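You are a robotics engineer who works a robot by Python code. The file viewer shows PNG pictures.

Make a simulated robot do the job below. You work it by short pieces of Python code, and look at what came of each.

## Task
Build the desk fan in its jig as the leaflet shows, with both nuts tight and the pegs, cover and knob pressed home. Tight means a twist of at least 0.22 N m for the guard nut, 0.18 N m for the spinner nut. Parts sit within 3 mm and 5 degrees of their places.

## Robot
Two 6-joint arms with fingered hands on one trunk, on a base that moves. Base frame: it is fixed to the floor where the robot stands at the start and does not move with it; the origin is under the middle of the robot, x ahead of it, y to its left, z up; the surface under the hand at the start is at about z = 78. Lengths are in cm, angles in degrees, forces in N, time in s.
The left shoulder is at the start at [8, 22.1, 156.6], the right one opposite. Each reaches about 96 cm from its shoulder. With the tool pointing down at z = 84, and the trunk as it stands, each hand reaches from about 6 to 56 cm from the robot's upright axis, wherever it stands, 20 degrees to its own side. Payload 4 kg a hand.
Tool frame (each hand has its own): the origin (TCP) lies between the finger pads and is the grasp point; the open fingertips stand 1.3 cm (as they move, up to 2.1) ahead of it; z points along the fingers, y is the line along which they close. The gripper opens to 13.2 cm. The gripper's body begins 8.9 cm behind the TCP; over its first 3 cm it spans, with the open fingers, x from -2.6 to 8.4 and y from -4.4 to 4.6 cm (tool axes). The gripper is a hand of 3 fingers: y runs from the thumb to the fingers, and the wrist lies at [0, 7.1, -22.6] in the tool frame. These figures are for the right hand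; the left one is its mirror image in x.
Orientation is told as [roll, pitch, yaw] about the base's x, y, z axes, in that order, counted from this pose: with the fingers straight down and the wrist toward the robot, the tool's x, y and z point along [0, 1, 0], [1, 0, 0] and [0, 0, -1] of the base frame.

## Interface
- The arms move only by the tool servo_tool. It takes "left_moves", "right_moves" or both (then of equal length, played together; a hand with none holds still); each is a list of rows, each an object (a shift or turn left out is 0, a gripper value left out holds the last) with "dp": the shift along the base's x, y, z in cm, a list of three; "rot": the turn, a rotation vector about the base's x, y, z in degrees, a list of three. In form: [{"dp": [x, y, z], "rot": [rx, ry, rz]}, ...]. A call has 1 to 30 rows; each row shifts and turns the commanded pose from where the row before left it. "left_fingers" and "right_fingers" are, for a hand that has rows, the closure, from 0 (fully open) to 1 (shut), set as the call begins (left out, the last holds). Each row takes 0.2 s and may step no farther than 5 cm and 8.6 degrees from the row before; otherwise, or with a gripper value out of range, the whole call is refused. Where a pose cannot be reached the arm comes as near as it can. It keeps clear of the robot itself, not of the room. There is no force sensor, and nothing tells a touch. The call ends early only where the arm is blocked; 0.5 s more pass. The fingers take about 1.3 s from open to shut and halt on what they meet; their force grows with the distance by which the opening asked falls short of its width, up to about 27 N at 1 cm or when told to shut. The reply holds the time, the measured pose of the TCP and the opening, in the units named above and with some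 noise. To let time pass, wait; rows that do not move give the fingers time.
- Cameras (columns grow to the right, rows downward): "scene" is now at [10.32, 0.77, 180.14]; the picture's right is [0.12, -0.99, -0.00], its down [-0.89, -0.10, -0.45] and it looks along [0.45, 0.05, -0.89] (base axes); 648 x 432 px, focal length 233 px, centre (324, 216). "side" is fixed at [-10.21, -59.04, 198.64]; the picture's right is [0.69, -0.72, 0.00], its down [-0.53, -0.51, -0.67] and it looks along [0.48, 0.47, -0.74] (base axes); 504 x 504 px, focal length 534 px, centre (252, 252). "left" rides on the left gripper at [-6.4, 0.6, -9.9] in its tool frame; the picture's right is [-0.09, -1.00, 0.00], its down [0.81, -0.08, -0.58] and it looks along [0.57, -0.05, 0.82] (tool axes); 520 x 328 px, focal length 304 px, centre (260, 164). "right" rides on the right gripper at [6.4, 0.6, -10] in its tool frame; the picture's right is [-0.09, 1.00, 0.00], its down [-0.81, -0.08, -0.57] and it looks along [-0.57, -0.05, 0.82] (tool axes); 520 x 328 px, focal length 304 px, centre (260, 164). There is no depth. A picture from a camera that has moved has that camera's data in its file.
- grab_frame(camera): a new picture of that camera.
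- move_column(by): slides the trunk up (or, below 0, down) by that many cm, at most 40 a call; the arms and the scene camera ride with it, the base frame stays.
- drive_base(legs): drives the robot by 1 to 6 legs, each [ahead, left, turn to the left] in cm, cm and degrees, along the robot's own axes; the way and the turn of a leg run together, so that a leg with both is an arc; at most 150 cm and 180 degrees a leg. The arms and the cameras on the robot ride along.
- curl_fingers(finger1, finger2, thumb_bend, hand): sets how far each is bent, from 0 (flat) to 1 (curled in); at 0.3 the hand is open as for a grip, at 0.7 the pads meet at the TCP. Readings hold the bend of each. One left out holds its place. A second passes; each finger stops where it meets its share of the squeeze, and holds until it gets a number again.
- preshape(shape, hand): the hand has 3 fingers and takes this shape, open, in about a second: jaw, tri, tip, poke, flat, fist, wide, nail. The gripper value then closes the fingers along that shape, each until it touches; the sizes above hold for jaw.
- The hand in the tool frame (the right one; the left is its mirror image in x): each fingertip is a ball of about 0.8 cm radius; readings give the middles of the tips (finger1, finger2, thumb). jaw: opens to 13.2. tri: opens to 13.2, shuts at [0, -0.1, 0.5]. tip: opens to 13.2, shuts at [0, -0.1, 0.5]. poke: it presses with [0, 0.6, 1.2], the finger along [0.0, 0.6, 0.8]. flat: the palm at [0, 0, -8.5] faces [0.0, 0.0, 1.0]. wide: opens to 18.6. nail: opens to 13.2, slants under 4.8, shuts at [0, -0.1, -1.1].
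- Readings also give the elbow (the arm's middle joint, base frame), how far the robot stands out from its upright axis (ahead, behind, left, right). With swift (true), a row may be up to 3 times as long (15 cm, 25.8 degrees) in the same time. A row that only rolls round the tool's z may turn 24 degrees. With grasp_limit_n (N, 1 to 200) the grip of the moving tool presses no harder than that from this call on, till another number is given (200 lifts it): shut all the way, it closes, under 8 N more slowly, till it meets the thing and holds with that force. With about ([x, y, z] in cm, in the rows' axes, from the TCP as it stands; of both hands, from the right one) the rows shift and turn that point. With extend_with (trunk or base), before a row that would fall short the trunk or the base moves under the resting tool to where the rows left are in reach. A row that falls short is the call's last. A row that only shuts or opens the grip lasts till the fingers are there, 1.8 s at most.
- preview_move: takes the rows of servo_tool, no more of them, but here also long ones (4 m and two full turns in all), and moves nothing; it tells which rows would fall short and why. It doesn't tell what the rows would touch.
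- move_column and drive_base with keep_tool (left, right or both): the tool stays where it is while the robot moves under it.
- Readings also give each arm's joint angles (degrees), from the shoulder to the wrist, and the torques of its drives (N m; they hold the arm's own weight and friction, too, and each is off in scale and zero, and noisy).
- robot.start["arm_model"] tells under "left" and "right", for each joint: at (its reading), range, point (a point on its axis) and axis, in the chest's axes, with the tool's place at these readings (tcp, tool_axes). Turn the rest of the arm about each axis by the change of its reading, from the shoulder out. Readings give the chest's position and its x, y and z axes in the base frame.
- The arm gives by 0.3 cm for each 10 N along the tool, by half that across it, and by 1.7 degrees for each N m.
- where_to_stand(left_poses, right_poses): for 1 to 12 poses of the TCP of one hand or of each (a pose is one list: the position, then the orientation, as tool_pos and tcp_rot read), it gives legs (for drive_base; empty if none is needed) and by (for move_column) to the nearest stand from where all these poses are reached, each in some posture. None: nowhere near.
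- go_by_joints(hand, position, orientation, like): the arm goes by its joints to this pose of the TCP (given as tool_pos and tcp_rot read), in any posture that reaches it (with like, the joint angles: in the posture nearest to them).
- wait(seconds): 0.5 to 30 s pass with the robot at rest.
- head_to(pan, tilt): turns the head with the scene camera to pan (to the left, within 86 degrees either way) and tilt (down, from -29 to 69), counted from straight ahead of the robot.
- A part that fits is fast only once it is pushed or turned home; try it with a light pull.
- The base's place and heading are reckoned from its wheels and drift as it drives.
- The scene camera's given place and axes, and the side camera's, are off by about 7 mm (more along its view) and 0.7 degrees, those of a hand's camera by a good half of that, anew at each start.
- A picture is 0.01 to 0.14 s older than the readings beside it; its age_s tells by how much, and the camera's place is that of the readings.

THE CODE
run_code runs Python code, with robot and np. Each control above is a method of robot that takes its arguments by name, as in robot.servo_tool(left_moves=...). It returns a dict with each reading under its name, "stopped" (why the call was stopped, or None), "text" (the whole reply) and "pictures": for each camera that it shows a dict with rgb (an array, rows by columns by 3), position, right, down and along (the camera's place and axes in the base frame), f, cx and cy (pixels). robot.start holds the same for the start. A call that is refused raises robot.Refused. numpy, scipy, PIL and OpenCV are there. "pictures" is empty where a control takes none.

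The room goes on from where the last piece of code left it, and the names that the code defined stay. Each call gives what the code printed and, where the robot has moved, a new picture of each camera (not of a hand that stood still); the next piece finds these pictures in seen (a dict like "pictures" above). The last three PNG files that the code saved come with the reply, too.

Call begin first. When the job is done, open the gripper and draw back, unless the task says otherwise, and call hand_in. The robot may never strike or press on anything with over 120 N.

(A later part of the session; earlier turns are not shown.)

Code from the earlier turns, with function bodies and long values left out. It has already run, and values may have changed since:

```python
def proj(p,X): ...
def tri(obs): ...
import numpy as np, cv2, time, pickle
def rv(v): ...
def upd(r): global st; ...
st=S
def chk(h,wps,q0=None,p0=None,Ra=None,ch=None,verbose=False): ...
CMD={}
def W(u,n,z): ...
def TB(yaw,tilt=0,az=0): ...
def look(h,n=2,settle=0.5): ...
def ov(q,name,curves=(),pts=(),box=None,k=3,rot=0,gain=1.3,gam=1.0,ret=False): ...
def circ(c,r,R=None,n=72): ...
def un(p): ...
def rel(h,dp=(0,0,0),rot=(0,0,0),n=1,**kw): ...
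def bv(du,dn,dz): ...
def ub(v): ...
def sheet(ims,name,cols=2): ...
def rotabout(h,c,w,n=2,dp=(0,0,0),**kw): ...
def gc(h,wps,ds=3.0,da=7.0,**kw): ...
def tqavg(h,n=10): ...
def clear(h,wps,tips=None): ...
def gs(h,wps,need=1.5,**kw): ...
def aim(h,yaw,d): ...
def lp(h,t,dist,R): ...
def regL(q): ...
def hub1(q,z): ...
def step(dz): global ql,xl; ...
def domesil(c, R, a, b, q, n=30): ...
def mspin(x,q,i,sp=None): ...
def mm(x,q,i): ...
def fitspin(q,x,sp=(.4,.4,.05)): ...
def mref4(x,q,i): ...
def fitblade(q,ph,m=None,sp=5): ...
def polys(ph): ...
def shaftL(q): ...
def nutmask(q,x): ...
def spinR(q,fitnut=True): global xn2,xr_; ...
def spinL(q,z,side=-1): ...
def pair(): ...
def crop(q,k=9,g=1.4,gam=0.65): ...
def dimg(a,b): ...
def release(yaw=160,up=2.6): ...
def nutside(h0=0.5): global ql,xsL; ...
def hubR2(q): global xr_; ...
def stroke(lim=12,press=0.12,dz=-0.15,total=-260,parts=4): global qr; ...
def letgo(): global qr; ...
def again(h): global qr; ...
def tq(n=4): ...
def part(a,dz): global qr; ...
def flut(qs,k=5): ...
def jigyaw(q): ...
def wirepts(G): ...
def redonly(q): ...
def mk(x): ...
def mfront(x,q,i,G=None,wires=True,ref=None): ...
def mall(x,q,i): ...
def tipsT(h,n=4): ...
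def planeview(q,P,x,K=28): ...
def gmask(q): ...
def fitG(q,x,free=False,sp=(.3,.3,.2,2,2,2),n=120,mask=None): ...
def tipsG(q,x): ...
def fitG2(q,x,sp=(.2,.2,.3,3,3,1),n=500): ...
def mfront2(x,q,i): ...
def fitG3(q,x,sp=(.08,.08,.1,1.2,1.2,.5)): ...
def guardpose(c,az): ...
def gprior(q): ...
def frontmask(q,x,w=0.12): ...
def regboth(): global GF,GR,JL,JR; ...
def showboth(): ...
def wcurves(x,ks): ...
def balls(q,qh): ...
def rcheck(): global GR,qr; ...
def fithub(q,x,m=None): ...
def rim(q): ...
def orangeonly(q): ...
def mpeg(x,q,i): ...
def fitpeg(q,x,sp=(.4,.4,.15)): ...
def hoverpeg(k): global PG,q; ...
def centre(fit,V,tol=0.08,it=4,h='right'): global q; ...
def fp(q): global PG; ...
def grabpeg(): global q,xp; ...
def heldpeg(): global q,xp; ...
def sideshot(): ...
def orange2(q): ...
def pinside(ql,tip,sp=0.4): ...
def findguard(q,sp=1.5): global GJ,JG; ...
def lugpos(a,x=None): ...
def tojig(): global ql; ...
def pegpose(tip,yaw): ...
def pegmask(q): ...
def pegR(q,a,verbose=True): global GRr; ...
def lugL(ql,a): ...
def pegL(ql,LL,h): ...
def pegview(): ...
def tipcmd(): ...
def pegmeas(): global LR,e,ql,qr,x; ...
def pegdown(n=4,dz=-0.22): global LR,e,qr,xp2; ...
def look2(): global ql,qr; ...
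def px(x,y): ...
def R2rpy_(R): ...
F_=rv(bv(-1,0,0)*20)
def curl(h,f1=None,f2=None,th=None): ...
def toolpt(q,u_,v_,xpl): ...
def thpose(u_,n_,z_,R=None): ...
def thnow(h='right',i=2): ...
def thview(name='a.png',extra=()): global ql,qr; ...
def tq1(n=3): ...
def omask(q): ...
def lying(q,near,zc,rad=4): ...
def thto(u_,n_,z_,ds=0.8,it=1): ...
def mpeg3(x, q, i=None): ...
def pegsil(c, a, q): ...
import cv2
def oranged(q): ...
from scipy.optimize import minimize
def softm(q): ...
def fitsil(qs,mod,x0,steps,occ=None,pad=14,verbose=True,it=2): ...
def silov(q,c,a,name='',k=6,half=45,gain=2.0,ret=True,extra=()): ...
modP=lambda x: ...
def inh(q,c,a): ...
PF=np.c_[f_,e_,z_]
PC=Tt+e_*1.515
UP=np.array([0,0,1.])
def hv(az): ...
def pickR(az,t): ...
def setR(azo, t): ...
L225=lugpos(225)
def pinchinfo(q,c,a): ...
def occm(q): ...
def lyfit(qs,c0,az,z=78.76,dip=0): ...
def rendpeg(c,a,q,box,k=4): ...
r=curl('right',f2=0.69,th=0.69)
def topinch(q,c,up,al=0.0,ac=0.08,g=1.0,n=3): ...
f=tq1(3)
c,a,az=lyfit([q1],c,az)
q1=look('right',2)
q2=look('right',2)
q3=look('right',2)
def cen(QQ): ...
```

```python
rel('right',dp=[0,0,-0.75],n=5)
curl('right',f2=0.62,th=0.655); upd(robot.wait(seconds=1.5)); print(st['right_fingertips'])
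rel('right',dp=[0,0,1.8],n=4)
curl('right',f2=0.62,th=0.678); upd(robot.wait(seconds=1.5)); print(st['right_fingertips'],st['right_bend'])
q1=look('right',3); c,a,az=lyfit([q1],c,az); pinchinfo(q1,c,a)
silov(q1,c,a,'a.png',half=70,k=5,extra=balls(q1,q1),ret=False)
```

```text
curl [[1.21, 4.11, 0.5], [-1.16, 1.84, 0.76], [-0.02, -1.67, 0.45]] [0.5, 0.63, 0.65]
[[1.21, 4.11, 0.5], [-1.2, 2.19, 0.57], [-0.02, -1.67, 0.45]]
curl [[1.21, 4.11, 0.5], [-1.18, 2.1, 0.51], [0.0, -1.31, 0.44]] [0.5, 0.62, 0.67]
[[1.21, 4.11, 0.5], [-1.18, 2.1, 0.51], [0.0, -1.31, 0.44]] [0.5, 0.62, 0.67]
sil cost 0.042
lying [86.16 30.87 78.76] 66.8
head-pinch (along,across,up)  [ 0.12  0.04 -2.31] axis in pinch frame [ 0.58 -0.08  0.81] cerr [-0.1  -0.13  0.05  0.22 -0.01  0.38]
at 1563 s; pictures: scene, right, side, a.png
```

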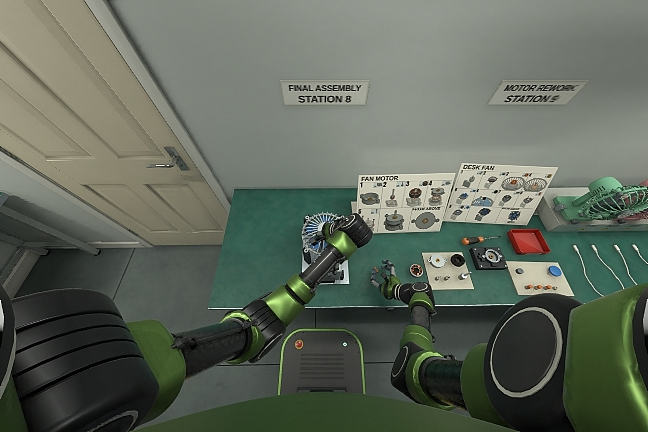

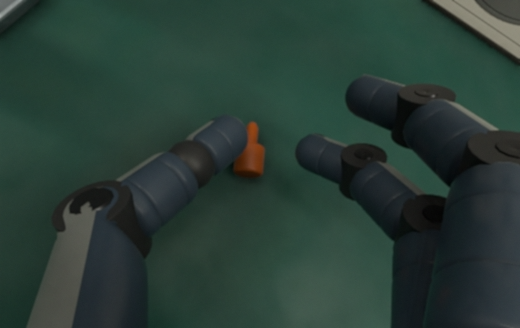

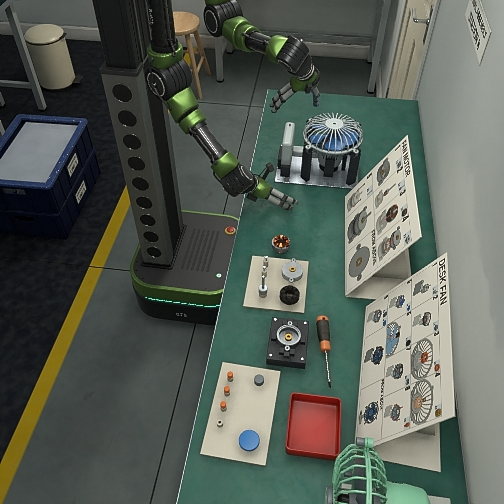

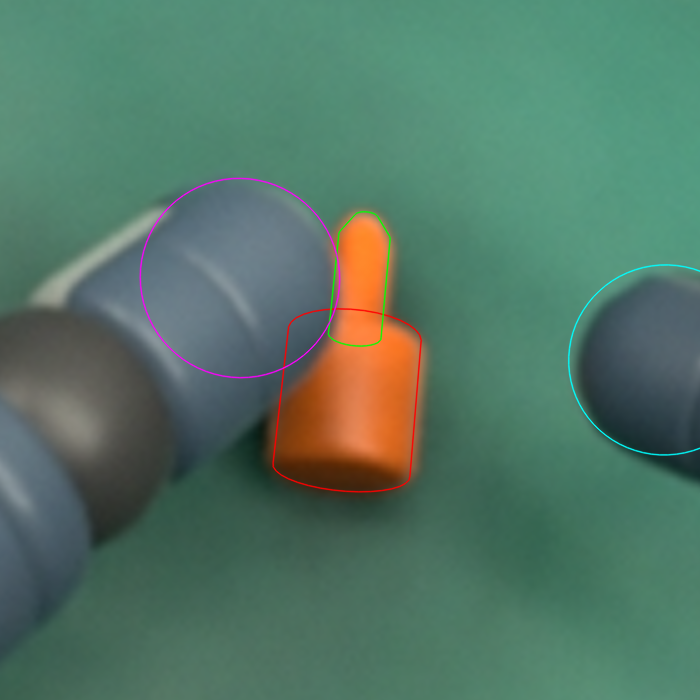

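```python
p,R=CMD['right']
rotabout('right',p+R@PC,UP*(-2.5),n=2)
q1=look('right',2); c,a,az=lyfit([q1],c,az); DP=(c,a,az); pinchinfo(q1,c,a)
topinch(q1,c,1.2,ac=0.36,n=5)
q1=look('right',3); c,a,az=lyfit([q1],c,az); pinchinfo(q1,c,a)
t0=tqavg('right',4)
topinch(q1,c,0.55,ac=0.33,g=0.8)
for i in range(4):
    f=tq1(3)
    q1=look('right',3); c,a,az=lyfit([q1],c,az); pinchinfo(q1,c,a); print('thumb',un(thnow()),'F',f[:3])
    if f[2]<-2.5 or (q1['tp']+q1['tR']@PC)[2]<78.95: break
    rel('right',dp=[0,0,-0.14],n=2)
silov(q1,c,a,'a.png',half=70,k=5,extra=balls(q1,q1),ret=False)
```

```text
sil cost 0.041
lying [86.21 30.89 78.76] 66.8
head-pinch (along,across,up)  [ 0.1   0.09 -2.34] axis in pinch frame [ 0.57 -0.12  0.81] cerr [-0.05 -0.13  0.05 -0.06  0.27  0.12]
sil cost 0.020
lying [86.2  30.94 78.76] 66.4
head-pinch (along,across,up)  [-0.13  0.37 -1.23] axis in pinch frame [ 0.57 -0.13  0.81] cerr [ 0.08 -0.01  0.03 -0.06  0.27  0.12]
sil cost 0.024
lying [86.2  30.86 78.76] 66.4
head-pinch (along,across,up)  [-0.08  0.21 -0.44] axis in pinch frame [ 0.57 -0.13  0.81] cerr [-0.12  0.09 -0.07 -0.06  0.27  0.12]
thumb [87.81 30.5  79.15] F [ 0.3 -1.  -1.7]
sil cost 0.019
lying [86.19 30.9  78.76] 66.0
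head-pinch (along,across,up)  [ 0.08  0.23 -0.37] axis in pinch frame [ 0.56 -0.14  0.81] cerr [-0.13 -0.03  0.08 -0.24  0.14  0.16]
thumb [87.93 30.3  79.14] F [-0.9 -0.4 -3.9]
at 1574 s; pictures: scene, right, side, a.png
```

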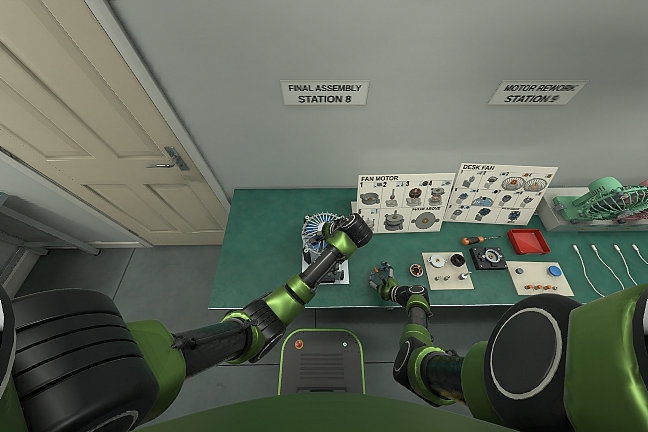

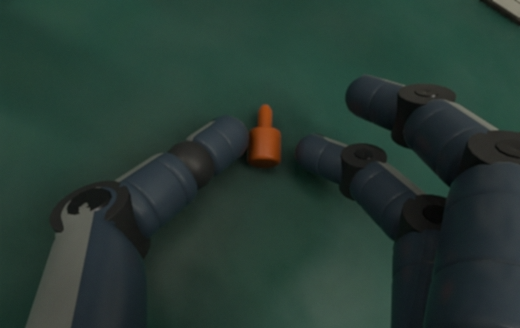

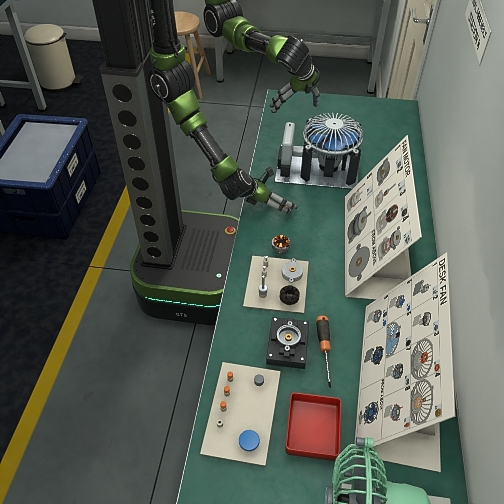

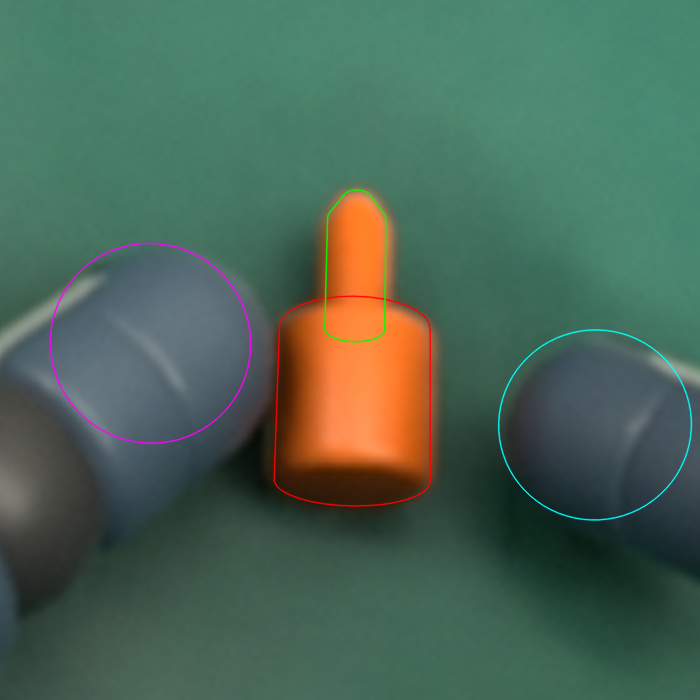

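```python
rel('right',dp=hv(az+90)*(-0.12)+[0,0,0.5],n=3)
p,R=CMD['right']
rotabout('right',p+R@PC,UP*(6.5),n=4)
q1=look('right',3); c,a,az=lyfit([q1],c,az); DP=(c,a,az); pinchinfo(q1,c,a)
t0=tqavg('right',4)
topinch(q1,c,0.42,ac=0.25,g=0.8)
for i in range(4):
    f=tq1(3)
    q1=look('right',3); c,a,az=lyfit([q1],c,az); pinchinfo(q1,c,a); print('thumb',un(thnow()),'F',f[:3])
    if f[2]<-3.5 or (q1['tp']+q1['tR']@PC)[2]<78.95: break
    rel('right',dp=[0,0,-0.14],n=2)
silov(q1,c,a,'a.png',half=70,k=5,extra=balls(q1,q1),ret=False)
```

```text
sil cost 0.016
lying [86.17 30.9  78.76] 66.0
head-pinch (along,across,up)  [ 0.14  0.44 -0.87] axis in pinch frame [ 0.57 -0.02  0.82] cerr [-0.06 -0.19  0.04 -0.05 -0.07  0.15]
sil cost 0.019
lying [86.17 30.96 78.76] 66.2
head-pinch (along,across,up)  [ 0.08  0.29 -0.47] axis in pinch frame [ 0.57 -0.02  0.82] cerr [-0.06 -0.19  0.06 -0.05 -0.07  0.15]
thumb [87.84 30.26 79.2 ] F [-0.2  0.1  0.1]
sil cost 0.020
lying [86.16 30.87 78.76] 66.2
head-pinch (along,across,up)  [-0.09  0.22 -0.35] axis in pinch frame [ 0.57 -0.02  0.82] cerr [-0.17 -0.16  0.13 -0.05 -0.07  0.05]
thumb [87.76 30.14 79.1 ] F [ 0.3  0.2 -3.7]
at 1585 s; pictures: scene, right, side, a.png
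```

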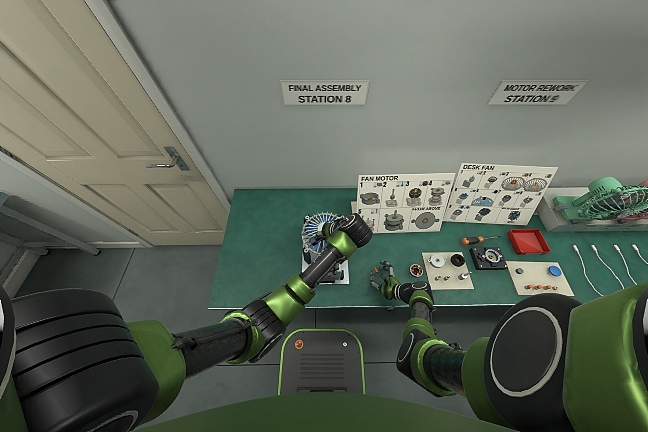

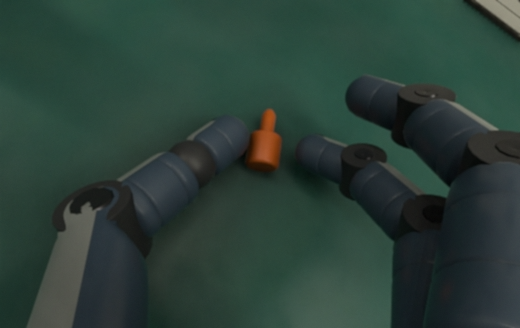

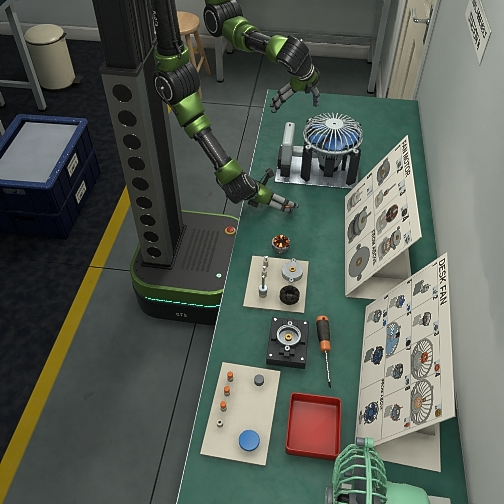

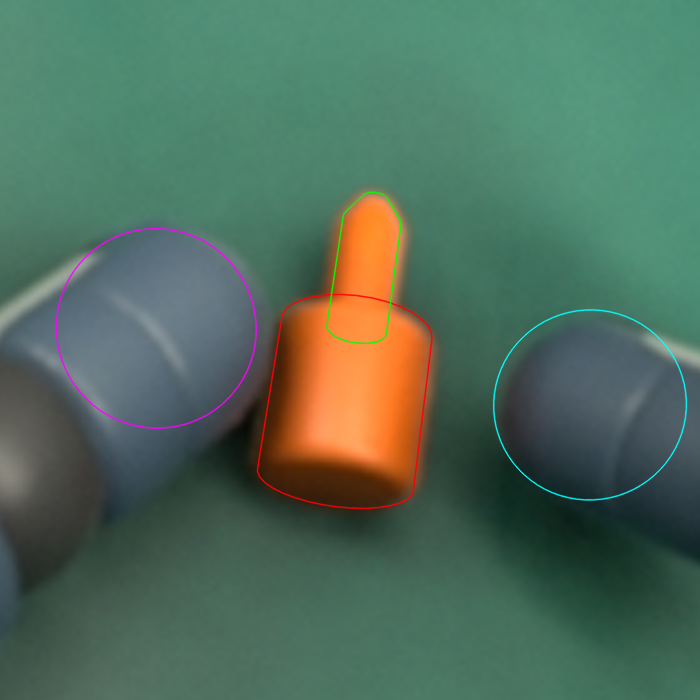

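```python
curl('right',f2=0.695)
for i in range(3):
    upd(robot.wait(seconds=0.8)); print(st['right_fingertips'],st['right_bend'])
q1=look('right',2)
rel('right',dp=[0,0,0.9],n=4)
q2=look('right',2)
upd(robot.wait(seconds=10)); print(st['right_fingertips'],st['right_bend'])
q3=look('right',2)
sheet([ov(QQ,'',box=(200,80,330,200),k=4,gain=2.0,ret=True) for QQ in (q1,q2,q3)],'a.png',3)
for QQ in (q1,q2,q3): print(cen(QQ))
```

```text
curl [[1.21, 4.11, 0.5], [-1.26, 1.31, 0.58], [-0.02, -1.38, 0.4]] [0.5, 0.67, 0.66]
[[1.21, 4.11, 0.5], [-1.18, 1.08, 0.48], [-0.05, -1.5, 0.31]] [0.5, 0.68, 0.66]
[[1.21, 4.11, 0.5], [-1.16, 1.02, 0.46], [0.01, -1.6, 0.29]] [0.5, 0.69, 0.64]
[[1.21, 4.11, 0.5], [-1.22, 1.02, 0.59], [-0.01, -1.65, 0.25]] [0.5, 0.69, 0.63]
[[1.21, 4.11, 0.5], [-1.25, 0.97, 0.45], [-0.01, -1.92, 0.19]] [0.5, 0.69, 0.62]
[ 254.11  148.46 1560.09]
[ 249.88  154.36 1393.54]
[ 249.78  154.39 1398.04]
at 1601 s; pictures: scene, right, side, a.png
```

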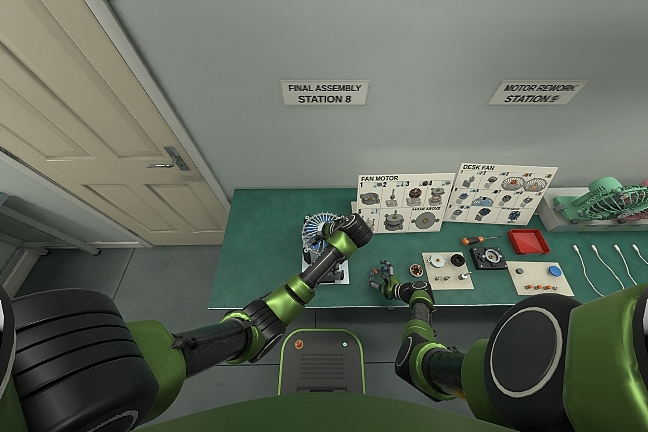

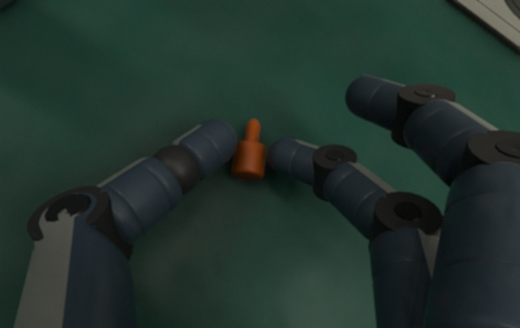

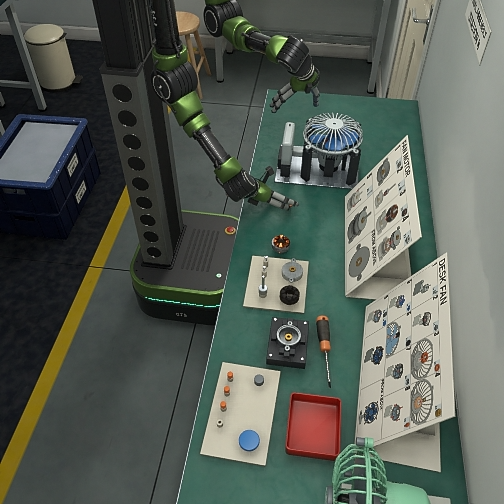

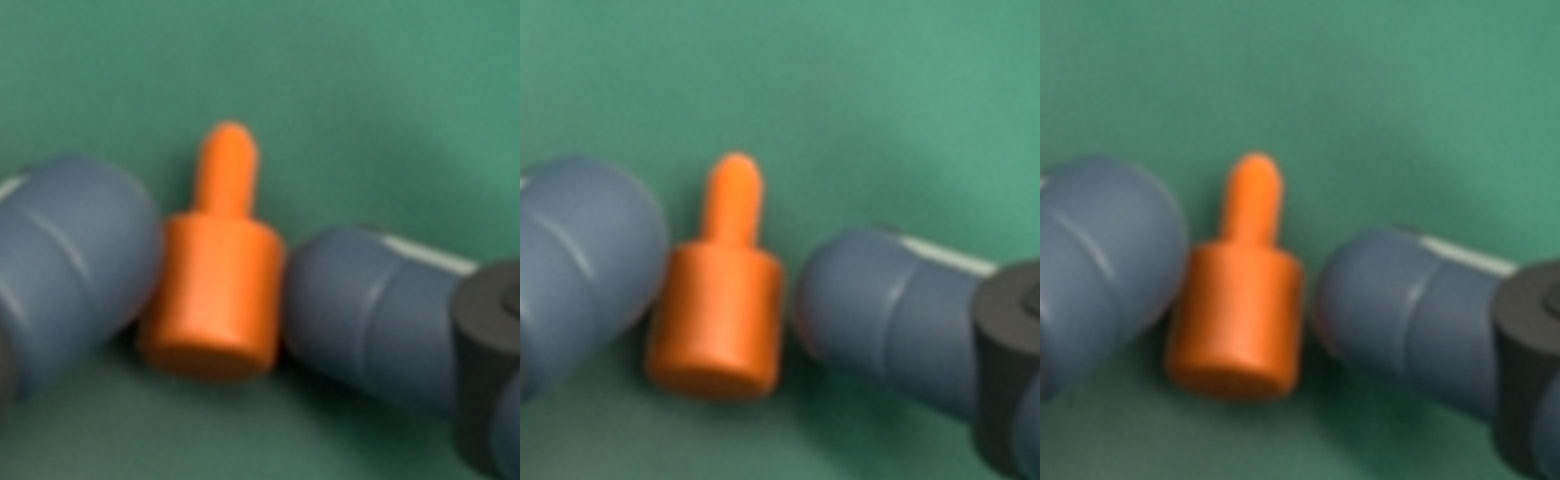

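```python
rel('right',dp=[0,0,1.2],n=3)
curl('right',f2=0.63,th=0.64); upd(robot.wait(seconds=1.0))
curl('right',f2=0.63,th=0.67); upd(robot.wait(seconds=1.5)); print(st['right_fingertips'],st['right_bend'])
q1=look('right',3); c,a,az=lyfit([q1],c,az); DP=(c,a,az); pinchinfo(q1,c,a)
topinch(q1,c,1.1,ac=0.22,n=5)
q1=look('right',3); c,a,az=lyfit([q1],c,az); pinchinfo(q1,c,a)
t0=tqavg('right',4)
topinch(q1,c,0.45,ac=0.2,g=0.8)
for i in range(4):
    f=tq1(3)
    q1=look('right',3); c,a,az=lyfit([q1],c,az); pinchinfo(q1,c,a); print('thumb',un(thnow()),'F',f[:3])
    if f[2]<-3.0 or (q1['tp']+q1['tR']@PC)[2]<78.95: break
    rel('right',dp=[0,0,-0.14],n=2)
silov(q1,c,a,'a.png',half=70,k=5,extra=balls(q1,q1),ret=False)
```

```text
curl [[1.21, 4.11, 0.5], [-1.21, 1.71, 0.53], [-0.04, -1.91, 0.39]] [0.5, 0.65, 0.64]
curl [[1.21, 4.11, 0.5], [-1.34, 2.02, 0.51], [0.0, -1.57, 0.5]] [0.5, 0.63, 0.67]
[[1.21, 4.11, 0.5], [-1.34, 2.02, 0.51], [0.0, -1.57, 0.5]] [0.5, 0.63, 0.67]
sil cost 0.281
lying [86.6  30.34 78.76] 67.1
head-pinch (along,across,up)  [-0.2  -0.28 -2.24] axis in pinch frame [ 0.57 -0.    0.82] cerr [-0.1  -0.31 -0.14  0.01  0.01  0.25]
sil cost 0.032
lying [86.62 30.39 78.76] 64.1
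head-pinch (along,across,up)  [-0.14  0.18 -1.12] axis in pinch frame [ 0.57 -0.06  0.82] cerr [-0.14 -0.12 -0.16  0.01  0.01  0.15]
sil cost 0.022
lying [86.61 30.28 78.76] 64.1
head-pinch (along,across,up)  [-0.07  0.22 -0.5 ] axis in pinch frame [ 0.57 -0.06  0.82] cerr [-0.02 -0.16 -0.07  0.01  0.01  0.15]
thumb [88.45 29.62 79.08] F [ 1.  -0.5 -1.2]
sil cost 0.023
lying [86.62 30.45 78.76] 64.1
head-pinch (along,across,up)  [-0.17  0.22 -0.41] axis in pinch frame [ 0.57 -0.05  0.82] cerr [ 0.02 -0.04  0.01  0.01  0.01  0.15]
thumb [88.48 29.74 79.02] F [ 0.2 -0.8 -2. ]
sil cost 0.025
lying [86.53 30.34 78.76] 64.3
head-pinch (along,across,up)  [-0.23  0.18 -0.29] axis in pinch frame [ 0.57 -0.05  0.82] cerr [-0.08 -0.01 -0.01  0.01  0.01  0.15]
thumb [88.22 29.81 78.95] F [-0.6 -1.8 -5.4]
at 1620 s; pictures: scene, right, side, a.png
```

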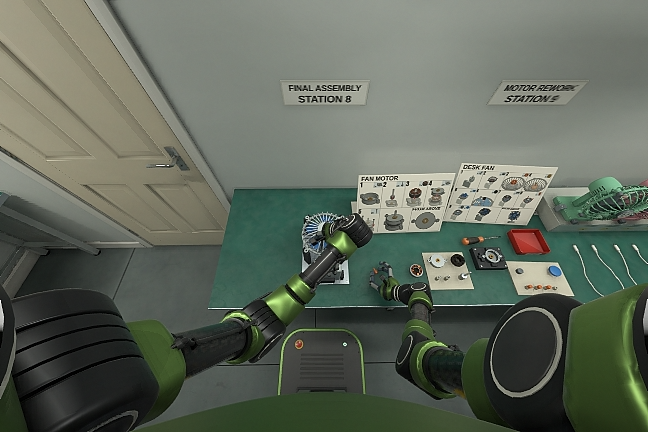

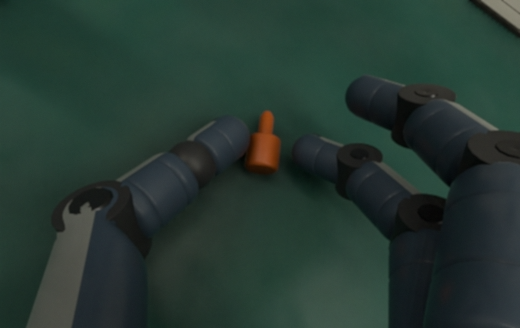

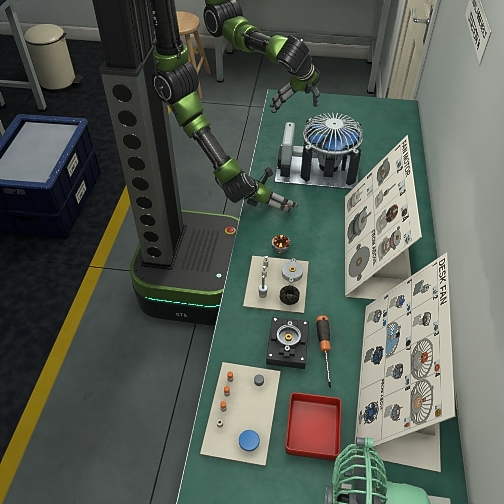

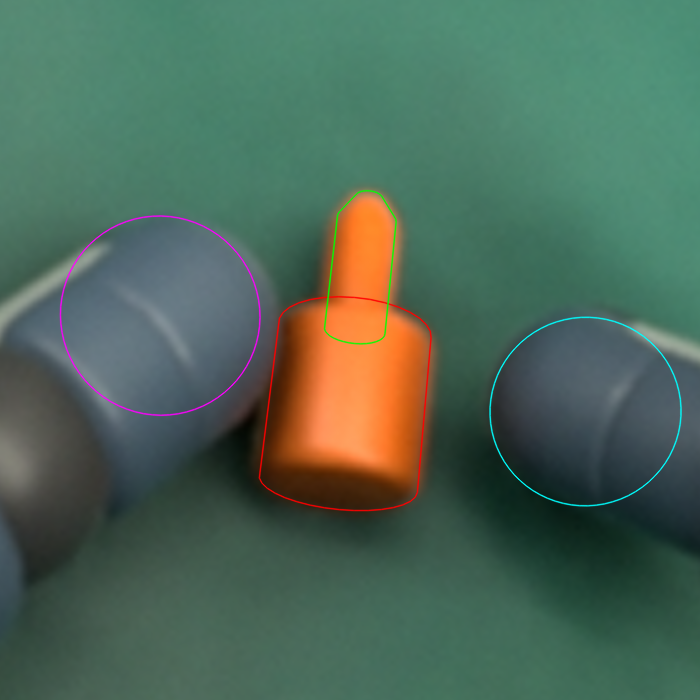

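```python
rel('right',dp=hv(az)*(-0.22)+[0,0,0.03],n=2)
q0=look('right',2); c,a,az=lyfit([q0],c,az); pinchinfo(q0,c,a)
curl('right',f2=0.695,th=0.69)
for i in range(3):
    upd(robot.wait(seconds=0.8)); print(st['right_fingertips'],st['right_bend'])
q1=look('right',2)
rel('right',dp=[0,0,0.9],n=4)
q2=look('right',2)
upd(robot.wait(seconds=10)); print(st['right_fingertips'],st['right_bend'])
q3=look('right',2)
sheet([ov(QQ,'',box=(200,80,330,200),k=4,gain=2.0,ret=True) for QQ in (q1,q2,q3)],'a.png',3)
for QQ in (q1,q2,q3): print(cen(QQ))
```

```text
sil cost 0.019
lying [86.53 30.44 78.76] 64.0
head-pinch (along,across,up)  [ 0.13  0.2  -0.34] axis in pinch frame [ 0.57 -0.06  0.82] cerr [-0.14 -0.06  0.   -0.07  0.06  0.19]
curl [[1.21, 4.11, 0.5], [-1.23, 1.34, 0.58], [0.02, -1.24, 0.43]] [0.5, 0.66, 0.68]
[[1.21, 4.11, 0.5], [-1.23, 1.34, 0.58], [0.0, -1.07, 0.43]] [0.5, 0.66, 0.69]
[[1.21, 4.11, 0.5], [-1.23, 1.34, 0.58], [0.0, -1.07, 0.43]] [0.5, 0.66, 0.68]
[[1.21, 4.11, 0.5], [-1.23, 1.34, 0.58], [0.0, -1.07, 0.43]] [0.5, 0.66, 0.68]
[[1.21, 4.11, 0.5], [-1.23, 1.34, 0.58], [0.0, -1.07, 0.43]] [0.5, 0.66, 0.68]
[ 266.77  140.44 1421.34]
[ 266.37  141.11 1418.83]
[ 266.36  141.12 1416.19]
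at 1638 s; pictures: scene, right, side, a.png
```

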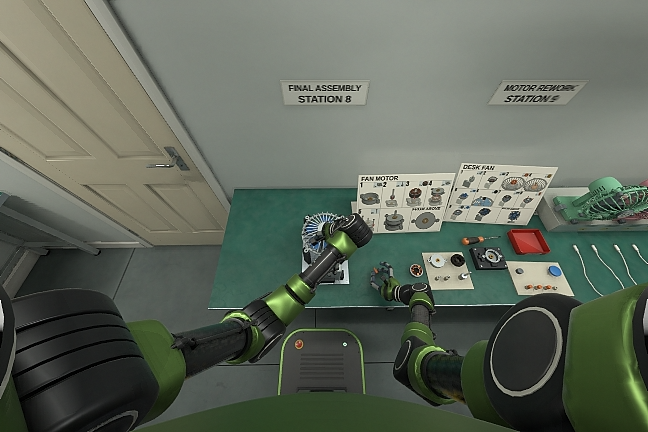

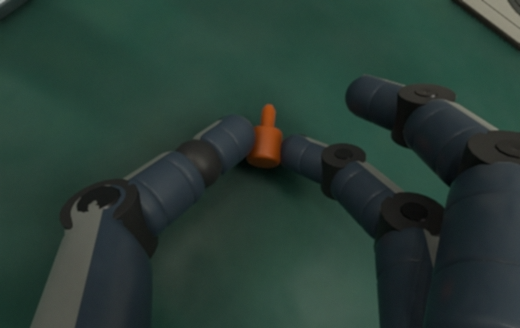

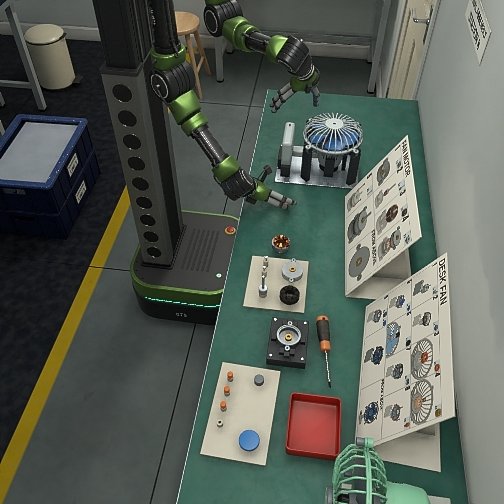

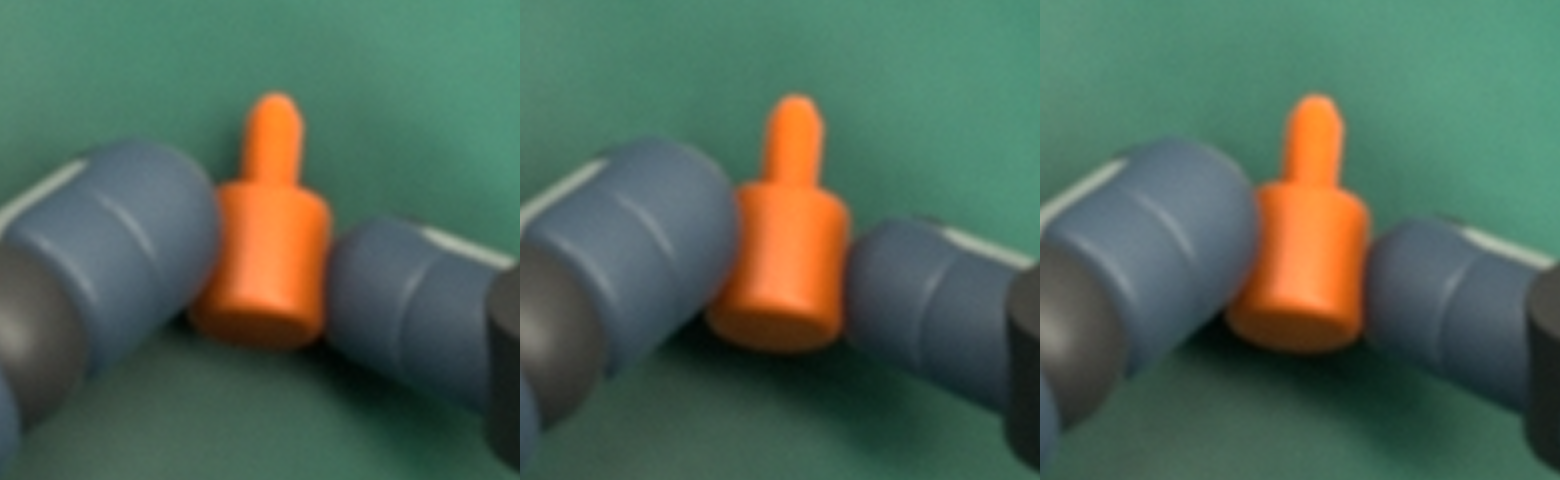

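```python
QH=q3
p,R=CMD['right']
Rs=setR(235,35)
pm=W(84,28,87)
wA=[(p+[0,0,4],R),(pm,F_@TB(-10)),(pm,F_@TB(50)),(pm,F_@TB(100)),(pm,Rs)]
ps=L225+[0,0,2.2]-Rs@PC
wB=[(W(88,28,98),Rs),(ps+[0,0,3],Rs),(ps,Rs)]
print([np.round(chk('right',(wA+wB)[:k+1])[:2],1).tolist() for k in range(8)],chk('right',wA+wB)[2],clear('right',wA))
for yaw in (135,115,100):
    RLv=aim('left',yaw,hv(224)*0.55-UP*0.83)
    pl=lp('left',L225,27,RLv)
    pq=W(126,32,104)
    wl=[(pq,TB(-130)),(pq,F_@TB(-70)),(pq,F_@TB(0)),(pq,F_@TB(70)),(pq,RLv),(pl,RLv)]
    print(yaw,un(pl),[np.round(chk('left',wl[:k+1])[:2],1).tolist() for k in range(6)],chk('left',wl)[2],clear('left',wl))
```

```text
[[0.0, 36.2], [0.0, 15.5], [0.0, 15.5], [0.0, 15.5], [2.3, 0.0], [2.3, 0.0], [2.3, 0.0], [2.3, 0.0]] [-21. -18.   0.  97. -48. -31. -85.] 2.1
135 [108.11  41.44 104.75] [[0.0, 16.1], [0.0, 2.3], [3.3, 0.0], [3.3, 0.0], [3.3, 0.0], [3.3, 0.0]] [-26.  12.   0.  92.  12. -68. 159.] 3.0
115 [108.02  41.51 104.76] [[0.0, 16.1], [0.0, 2.3], [3.3, 0.0], [3.3, 0.0], [3.3, 0.0], [3.3, 0.0]] [-23.   8.   0.  95.  28. -65. 138.] 3.0
100 [107.94  41.54 104.78] [[0.0, 16.1], [0.0, 2.3], [3.3, 0.0], [3.3, 0.0], [3.3, 0.0], [3.3, 0.0]] [-19.   6.   0.  95.  41. -66. 122.] 3.0
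at 1638 s; pictures: none, as the robot has not moved
```

```python
for pm2,R2_ in ((W(88,28,96),setR(240,22)),(W(88,30,97),setR(240,28))):
    wA=[(p+[0,0,4],R),(pm,F_@TB(-10)),(pm,F_@TB(50)),(pm,F_@TB(100)),(pm,setR(245,12)),(pm2,R2_)]
    wB=[(ps+[0,0,3]+hv(225)*3,Rs),(ps+[0,0,3],Rs),(ps,Rs)]
    print([np.round(chk('right',(wA+wB)[:k+1])[:2],1).tolist() for k in range(9)],chk('right',wA+wB)[2],clear('right',wA))
F3_=rv(bv(-1,0,0)*35)
RLv=aim('left',125,hv(224)*0.55-UP*0.83); pl=lp('left',L225,27,RLv)
for pq in (W(130,34,102),W(134,36,98),W(126,42,106)):
    wl=[(pq,TB(-130)),(pq,F3_@TB(-70)),(pq,F3_@TB(0)),(pq,F_@TB(70)),(pq+[0,0,4],RLv),(pl+[0,0,1],RLv),(pl,RLv)]
    print(un(pq),[np.round(chk('left',wl[:k+1])[:2],1).tolist() for k in range(7)],chk('left',wl)[2],clear('left',wl))
```

```text
[[0.0, 36.2], [0.0, 15.5], [0.0, 15.5], [0.0, 15.5], [0.0, 15.5], [0.0, 15.5], [0.0, 15.5], [0.0, 15.5], [0.0, 15.5]] [-21. -18.   0.  97. -48. -31. -85.] 2.1
[[0.0, 36.2], [0.0, 15.5], [0.0, 15.5], [0.0, 15.5], [0.0, 15.5], [0.0, 15.5], [0.0, 15.5], [0.0, 15.5], [0.0, 15.5]] [-21. -18.   0.  97. -48. -31. -85.] 2.1
[130.  34. 102.] [[0.0, 16.9], [0.0, 16.9], [0.0, 7.4], [0.0, 5.4], [0.0, 5.4], [0.0, 5.4], [0.0, 5.4]] [-25.  10.   0.  94.  20. -66. 149.] 2.8
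[134.  36.  98.] [[0.0, 17.4], [0.0, 17.4], [0.0, 14.0], [0.0, 10.2], [0.0, 10.2], [0.0, 10.2], [0.0, 10.2]] [-25.  10.   0.  94.  20. -66. 149.] 2.3
[126.  42. 106.] [[0.0, 16.8], [0.0, 16.0], [0.0, 1.0], [0.0, 0.7], [0.0, 0.7], [0.0, 0.7], [0.0, 0.7]] [-25.  10.   0.  94.  20. -66. 149.] 3.1
at 1638 s; pictures: none, as the robot has not moved
```

```python
pq=W(134,36,98)
pL,RL_=CMD['left']
wl=[(W(126,30,104),TB(-140)),(pq,TB(-130)),(pq,F3_@TB(-70)),(pq,F3_@TB(0)),(pq,F_@TB(70)),(pq+[0,0,6],RLv),(pl+[0,0,1],RLv),(pl,RLv)]
gs('left',wl,need=1.5)
wA=[(p+[0,0,4],R),(pm,F_@TB(-10)),(pm,F_@TB(50)),(pm,F_@TB(100)),(pm,setR(245,12))]
gs('right',wA,need=1.0,ds=1.2,da=4)
qr=look('right',2); ql=look('left',2); print(cen(qr),st['right_fingertips'])
c_=proj(ql,L225)
ov(ql,'a.png',curves=[circ(L225,0.86),circ(L225,0.34)],box=(int(c_[0])-50,int(c_[1])-50,int(c_[0])+50,int(c_[1])+50),k=8,gain=1.0)
```

```text
[ 265.82  142.32 1307.07] [[1.21, 4.11, 0.5], [-1.23, 1.34, 0.58], [0.0, -1.07, 0.43]]
at 1664 s; pictures: scene, right, left, side, a.png
```

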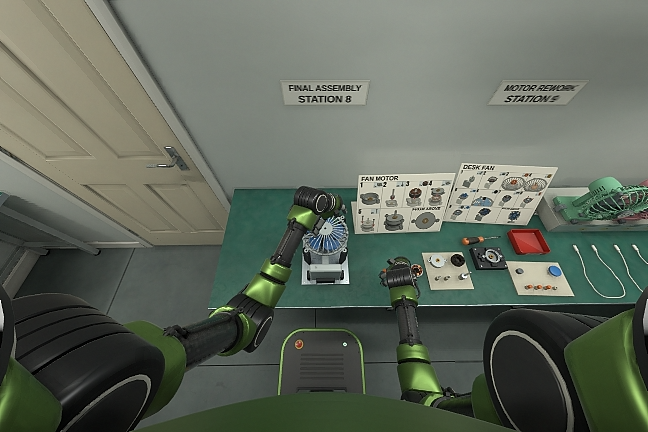

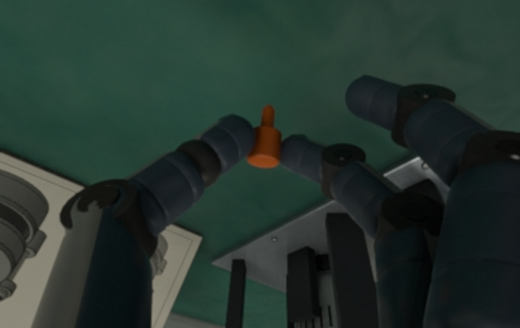

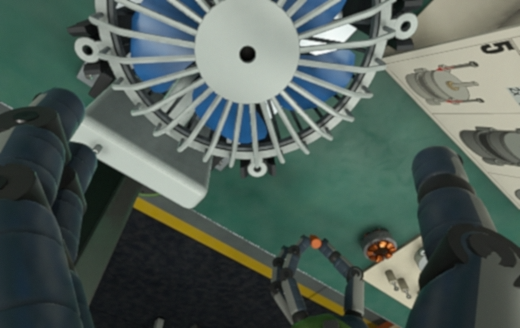

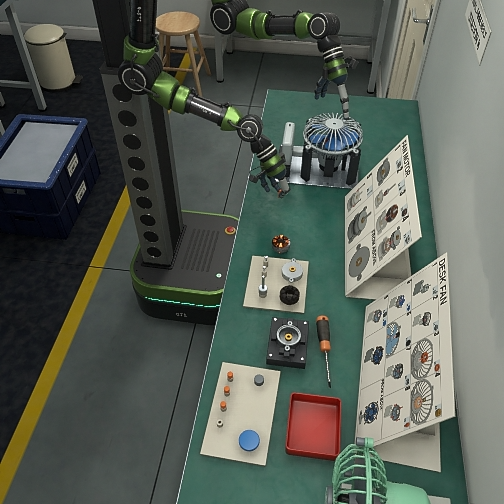

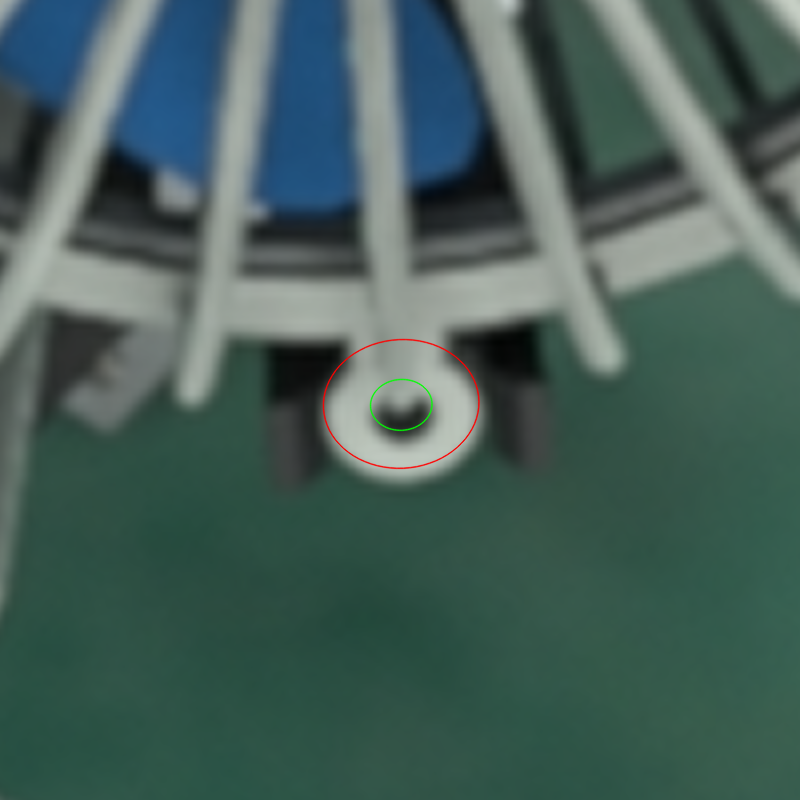

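```python
RLv=aim('left',140,hv(202)*0.6-UP*0.8); pl=lp('left',L225,26,RLv)
print(chk('left',[(pl,RLv)]),clear('left',[(pl,RLv)]))
gs('left',[(pl,RLv)],need=1.5)
wB=[(W(88,29,96),setR(240,24)),(ps+[0,0,3]+hv(225)*3,Rs),(ps+[0,0,2]+hv(225)*0.7,Rs)]
print(clear('right',wB))
gc('right',wB,ds=1.2,da=4)
qr=look('right',3); ql=look('left',3); print(cen(qr),st['right_fingertips'])
c_=proj(ql,L225)
ov(ql,'a.png',curves=[circ(L225,0.86),circ(L225,0.34)],box=(int(c_[0])-60,int(c_[1])-40,int(c_[0])+60,int(c_[1])+80),k=7,gain=1.0)
ov(qr,'b.png',curves=[circ(L225,0.86),circ(L225,0.34)],box=(170,20,360,190),k=5,gain=1.5,rot=2)
```

```text
(np.float64(0.0), np.float64(3.8), array([-25.,   2.,   0., 101.,  10., -58., 168.])) 4.2
0.5
[ 263.46  137.71 1428.39] [[1.21, 4.11, 0.5], [-1.23, 1.34, 0.58], [0.0, -1.07, 0.43]]
at 1671 s; pictures: scene, right, left, side, a.png, b.png
```

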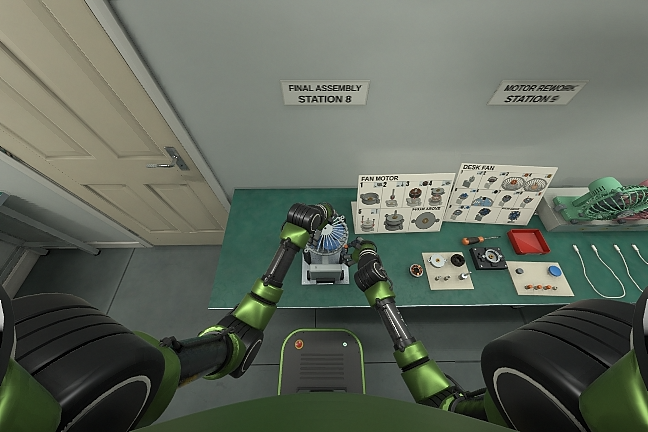

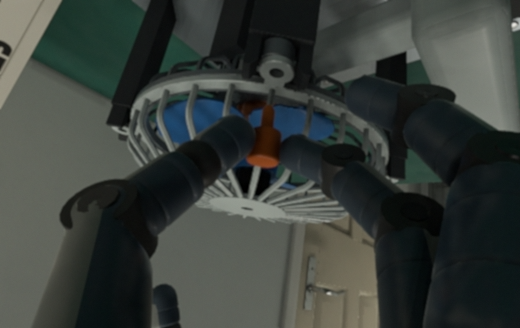

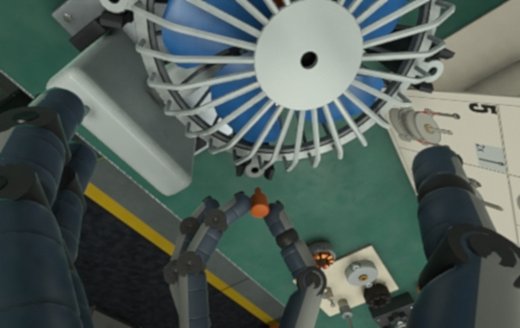

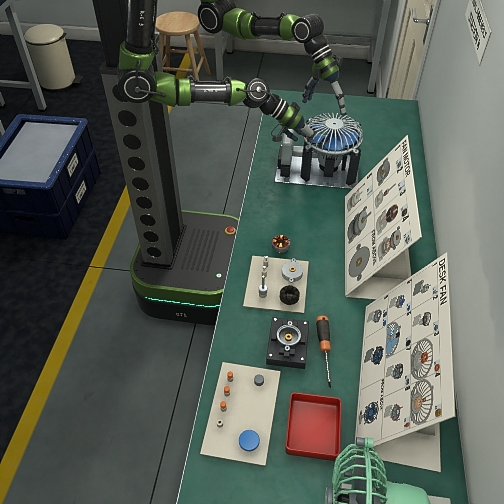

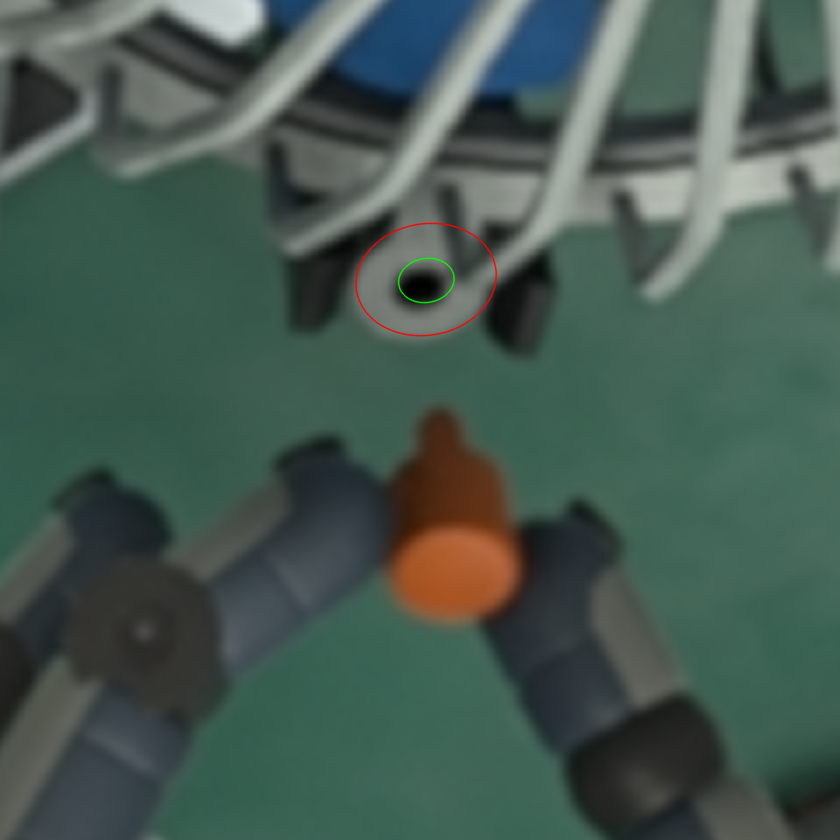

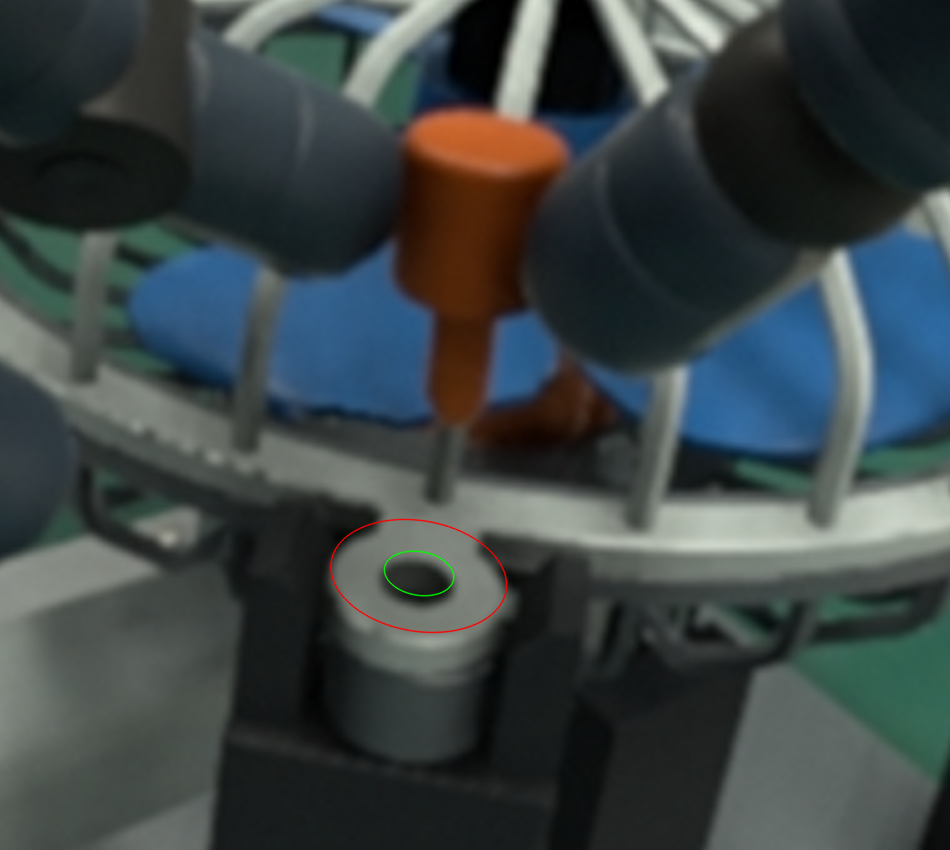

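```python
from scipy.ndimage import map_coordinates
def samp(img,uv): return map_coordinates(img,[uv[:,1]-0.5,uv[:,0]-0.5],order=1,mode='nearest')
def camax(q,c):
    d=c-np.asarray(q['position']); d/=np.linalg.norm(d)
    e1=np.asarray(q['right'])-d*(d@np.asarray(q['right'])); e1/=np.linalg.norm(e1); return e1,np.cross(d,e1)
def holefit(q,L0,sp=0.35,rh=0.34,ro=0.86):
    g=np.asarray(q['rgb']).astype(float)[...,1]
    ok=1-np.clip(softm(q)*3,0,1)
    ok=cv2.erode(ok.astype(np.float32),np.ones((3,3),np.uint8))
    t=np.linspace(0,2*np.pi,48,endpoint=False); U_=np.c_[np.cos(t),np.sin(t),0*t]
    e1,e2=camax(q,L0)
    def sc(d):
        L=L0+d[0]*e1+d[1]*e2
        pi_,po=np.asarray(proj(q,L+U_*(rh-0.08))),np.asarray(proj(q,L+U_*(rh+0.1)))
        w=samp(ok,pi_)*samp(ok,po)
        vo=samp(g,po); vi=samp(g,pi_); lv=np.median(vo)
        return (w*(np.clip(vo/lv,0.4,1)-np.clip(vi/lv,0.4,1))).sum()/max(w.sum(),16)
    gs_=np.arange(-sp,sp+1e-6,0.035)
    best=max(((sc((x,y)),x,y) for x in gs_ for y in gs_))
    r=minimize(lambda d:-sc(d),best[1:],method='Nelder-Mead',options=dict(initial_simplex=np.array(best[1:])+np.array([[0,0],[0.03,0],[0,0.03]]),xatol=0.003,fatol=1e-5))
    return L0+r.x[0]*e1+r.x[1]*e2,-r.fun
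def hole2(qr,ql,L0,sp=0.35):
    Lr,s1=holefit(qr,L0,sp); Ll,s2=holefit(ql,L0,sp)
    X_=tri([(qr,*proj(qr,Lr)),(ql,*proj(ql,Ll))])[0]
    # put the point on the right ray, and shift the left camera so that it agrees
    o=np.asarray(qr['position']); d=(Lr-o)/np.linalg.norm(Lr-o); X_=o+d*((X_-o)@d)
    o2=np.asarray(ql['position']); d2=(Ll-o2)/np.linalg.norm(Ll-o2); X2=o2+d2*((X_-o2)@d2)
    ql2=dict(ql); ql2['position']=o2+(X_-X2)
    print('hole',un(X_),'scores %.2f %.2f'%(s1,s2),'miss %.2f'%np.linalg.norm(X_-X2))
    return X_,ql2
def modV(x):
    a=np.array([x[3],x[4],-1.]); return x[:3],a/np.linalg.norm(a)
def ballmask(q,qh,rs=(0.76,0.76,0.88),c=None):
    # 0 where a fingertip ball or its link hides the picture (only those nearer than point c)
    m=np.ones((328,520),np.uint8)
    for t,r_ in zip(np.asarray(qh['tips']),rs):
        X_=qh['tp']+qh['tR']@t; sg=np.sign(t[1])
        X2=qh['tp']+qh['tR']@(t+np.array([0,sg*1.9,-1.75]))
        for s in np.linspace(0,1,6):
            P_=X_+(X2-X_)*s; uv=proj(q,P_); rr=(r_+0.1)*q['f']/np.linalg.norm(P_-np.asarray(q['position']))
            cv2.circle(m,(int(round(uv[0])),int(round(uv[1]))),int(rr+1),0,-1)
    return m>0
LH,ql2=hole2(qr,ql,L225)
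c0=qr['tp']+qr['tR']@PC+[0,0,-0.1]+hv(55)*0.3
def nearmask(q,c,a,px_=4):
    m=rendpeg(c,a,q,np.array([0,0,520,328]),1)>0.3
    return cv2.dilate(m.astype(np.uint8),np.ones((2*px_+1,2*px_+1),np.uint8))>0
xv=np.r_[c0,0,0]
for px_ in (10,3):
    c,a=modV(xv)
    xv=fitsil([qr,ql2],modV,xv,[0.15,0.15,0.15,0.06,0.06],occ=[ballmask(qr,qr)&nearmask(qr,c,a,px_),ballmask(ql2,qr)&nearmask(ql2,c,a,px_)])
c,a=modV(xv)
print('head',un(c),'axis',ub(a),'tip-hole',ub(c+2*a-LH))
print('head in pinch frame',PF.T@(qr['tR'].T@(c-qr['tp'])-PC),' from pinch (bench)',ub(c-qr['tp']-qr['tR']@PC))
sheet([silov(qr,c,a,half=70,k=5,gain=1.5,extra=[circ(LH,0.86),circ(LH,0.34)]),silov(ql2,c,a,half=35,k=10,gain=1.3,extra=[circ(LH,0.86),circ(LH,0.34)])],'a.png',2)
```

```text
hole [101.74  35.26  92.28] scores 0.59 0.53 miss 0.04
sil cost 0.153
sil cost 0.093
head [101.59  35.11  96.36] axis [-0.18 -0.08 -0.98] tip-hole [-0.51 -0.31  2.12]
head in pinch frame [-0.33  0.22  0.29]  from pinch (bench) [ 0.43  0.23 -0.05]
at 1671 s; pictures: a.png
```

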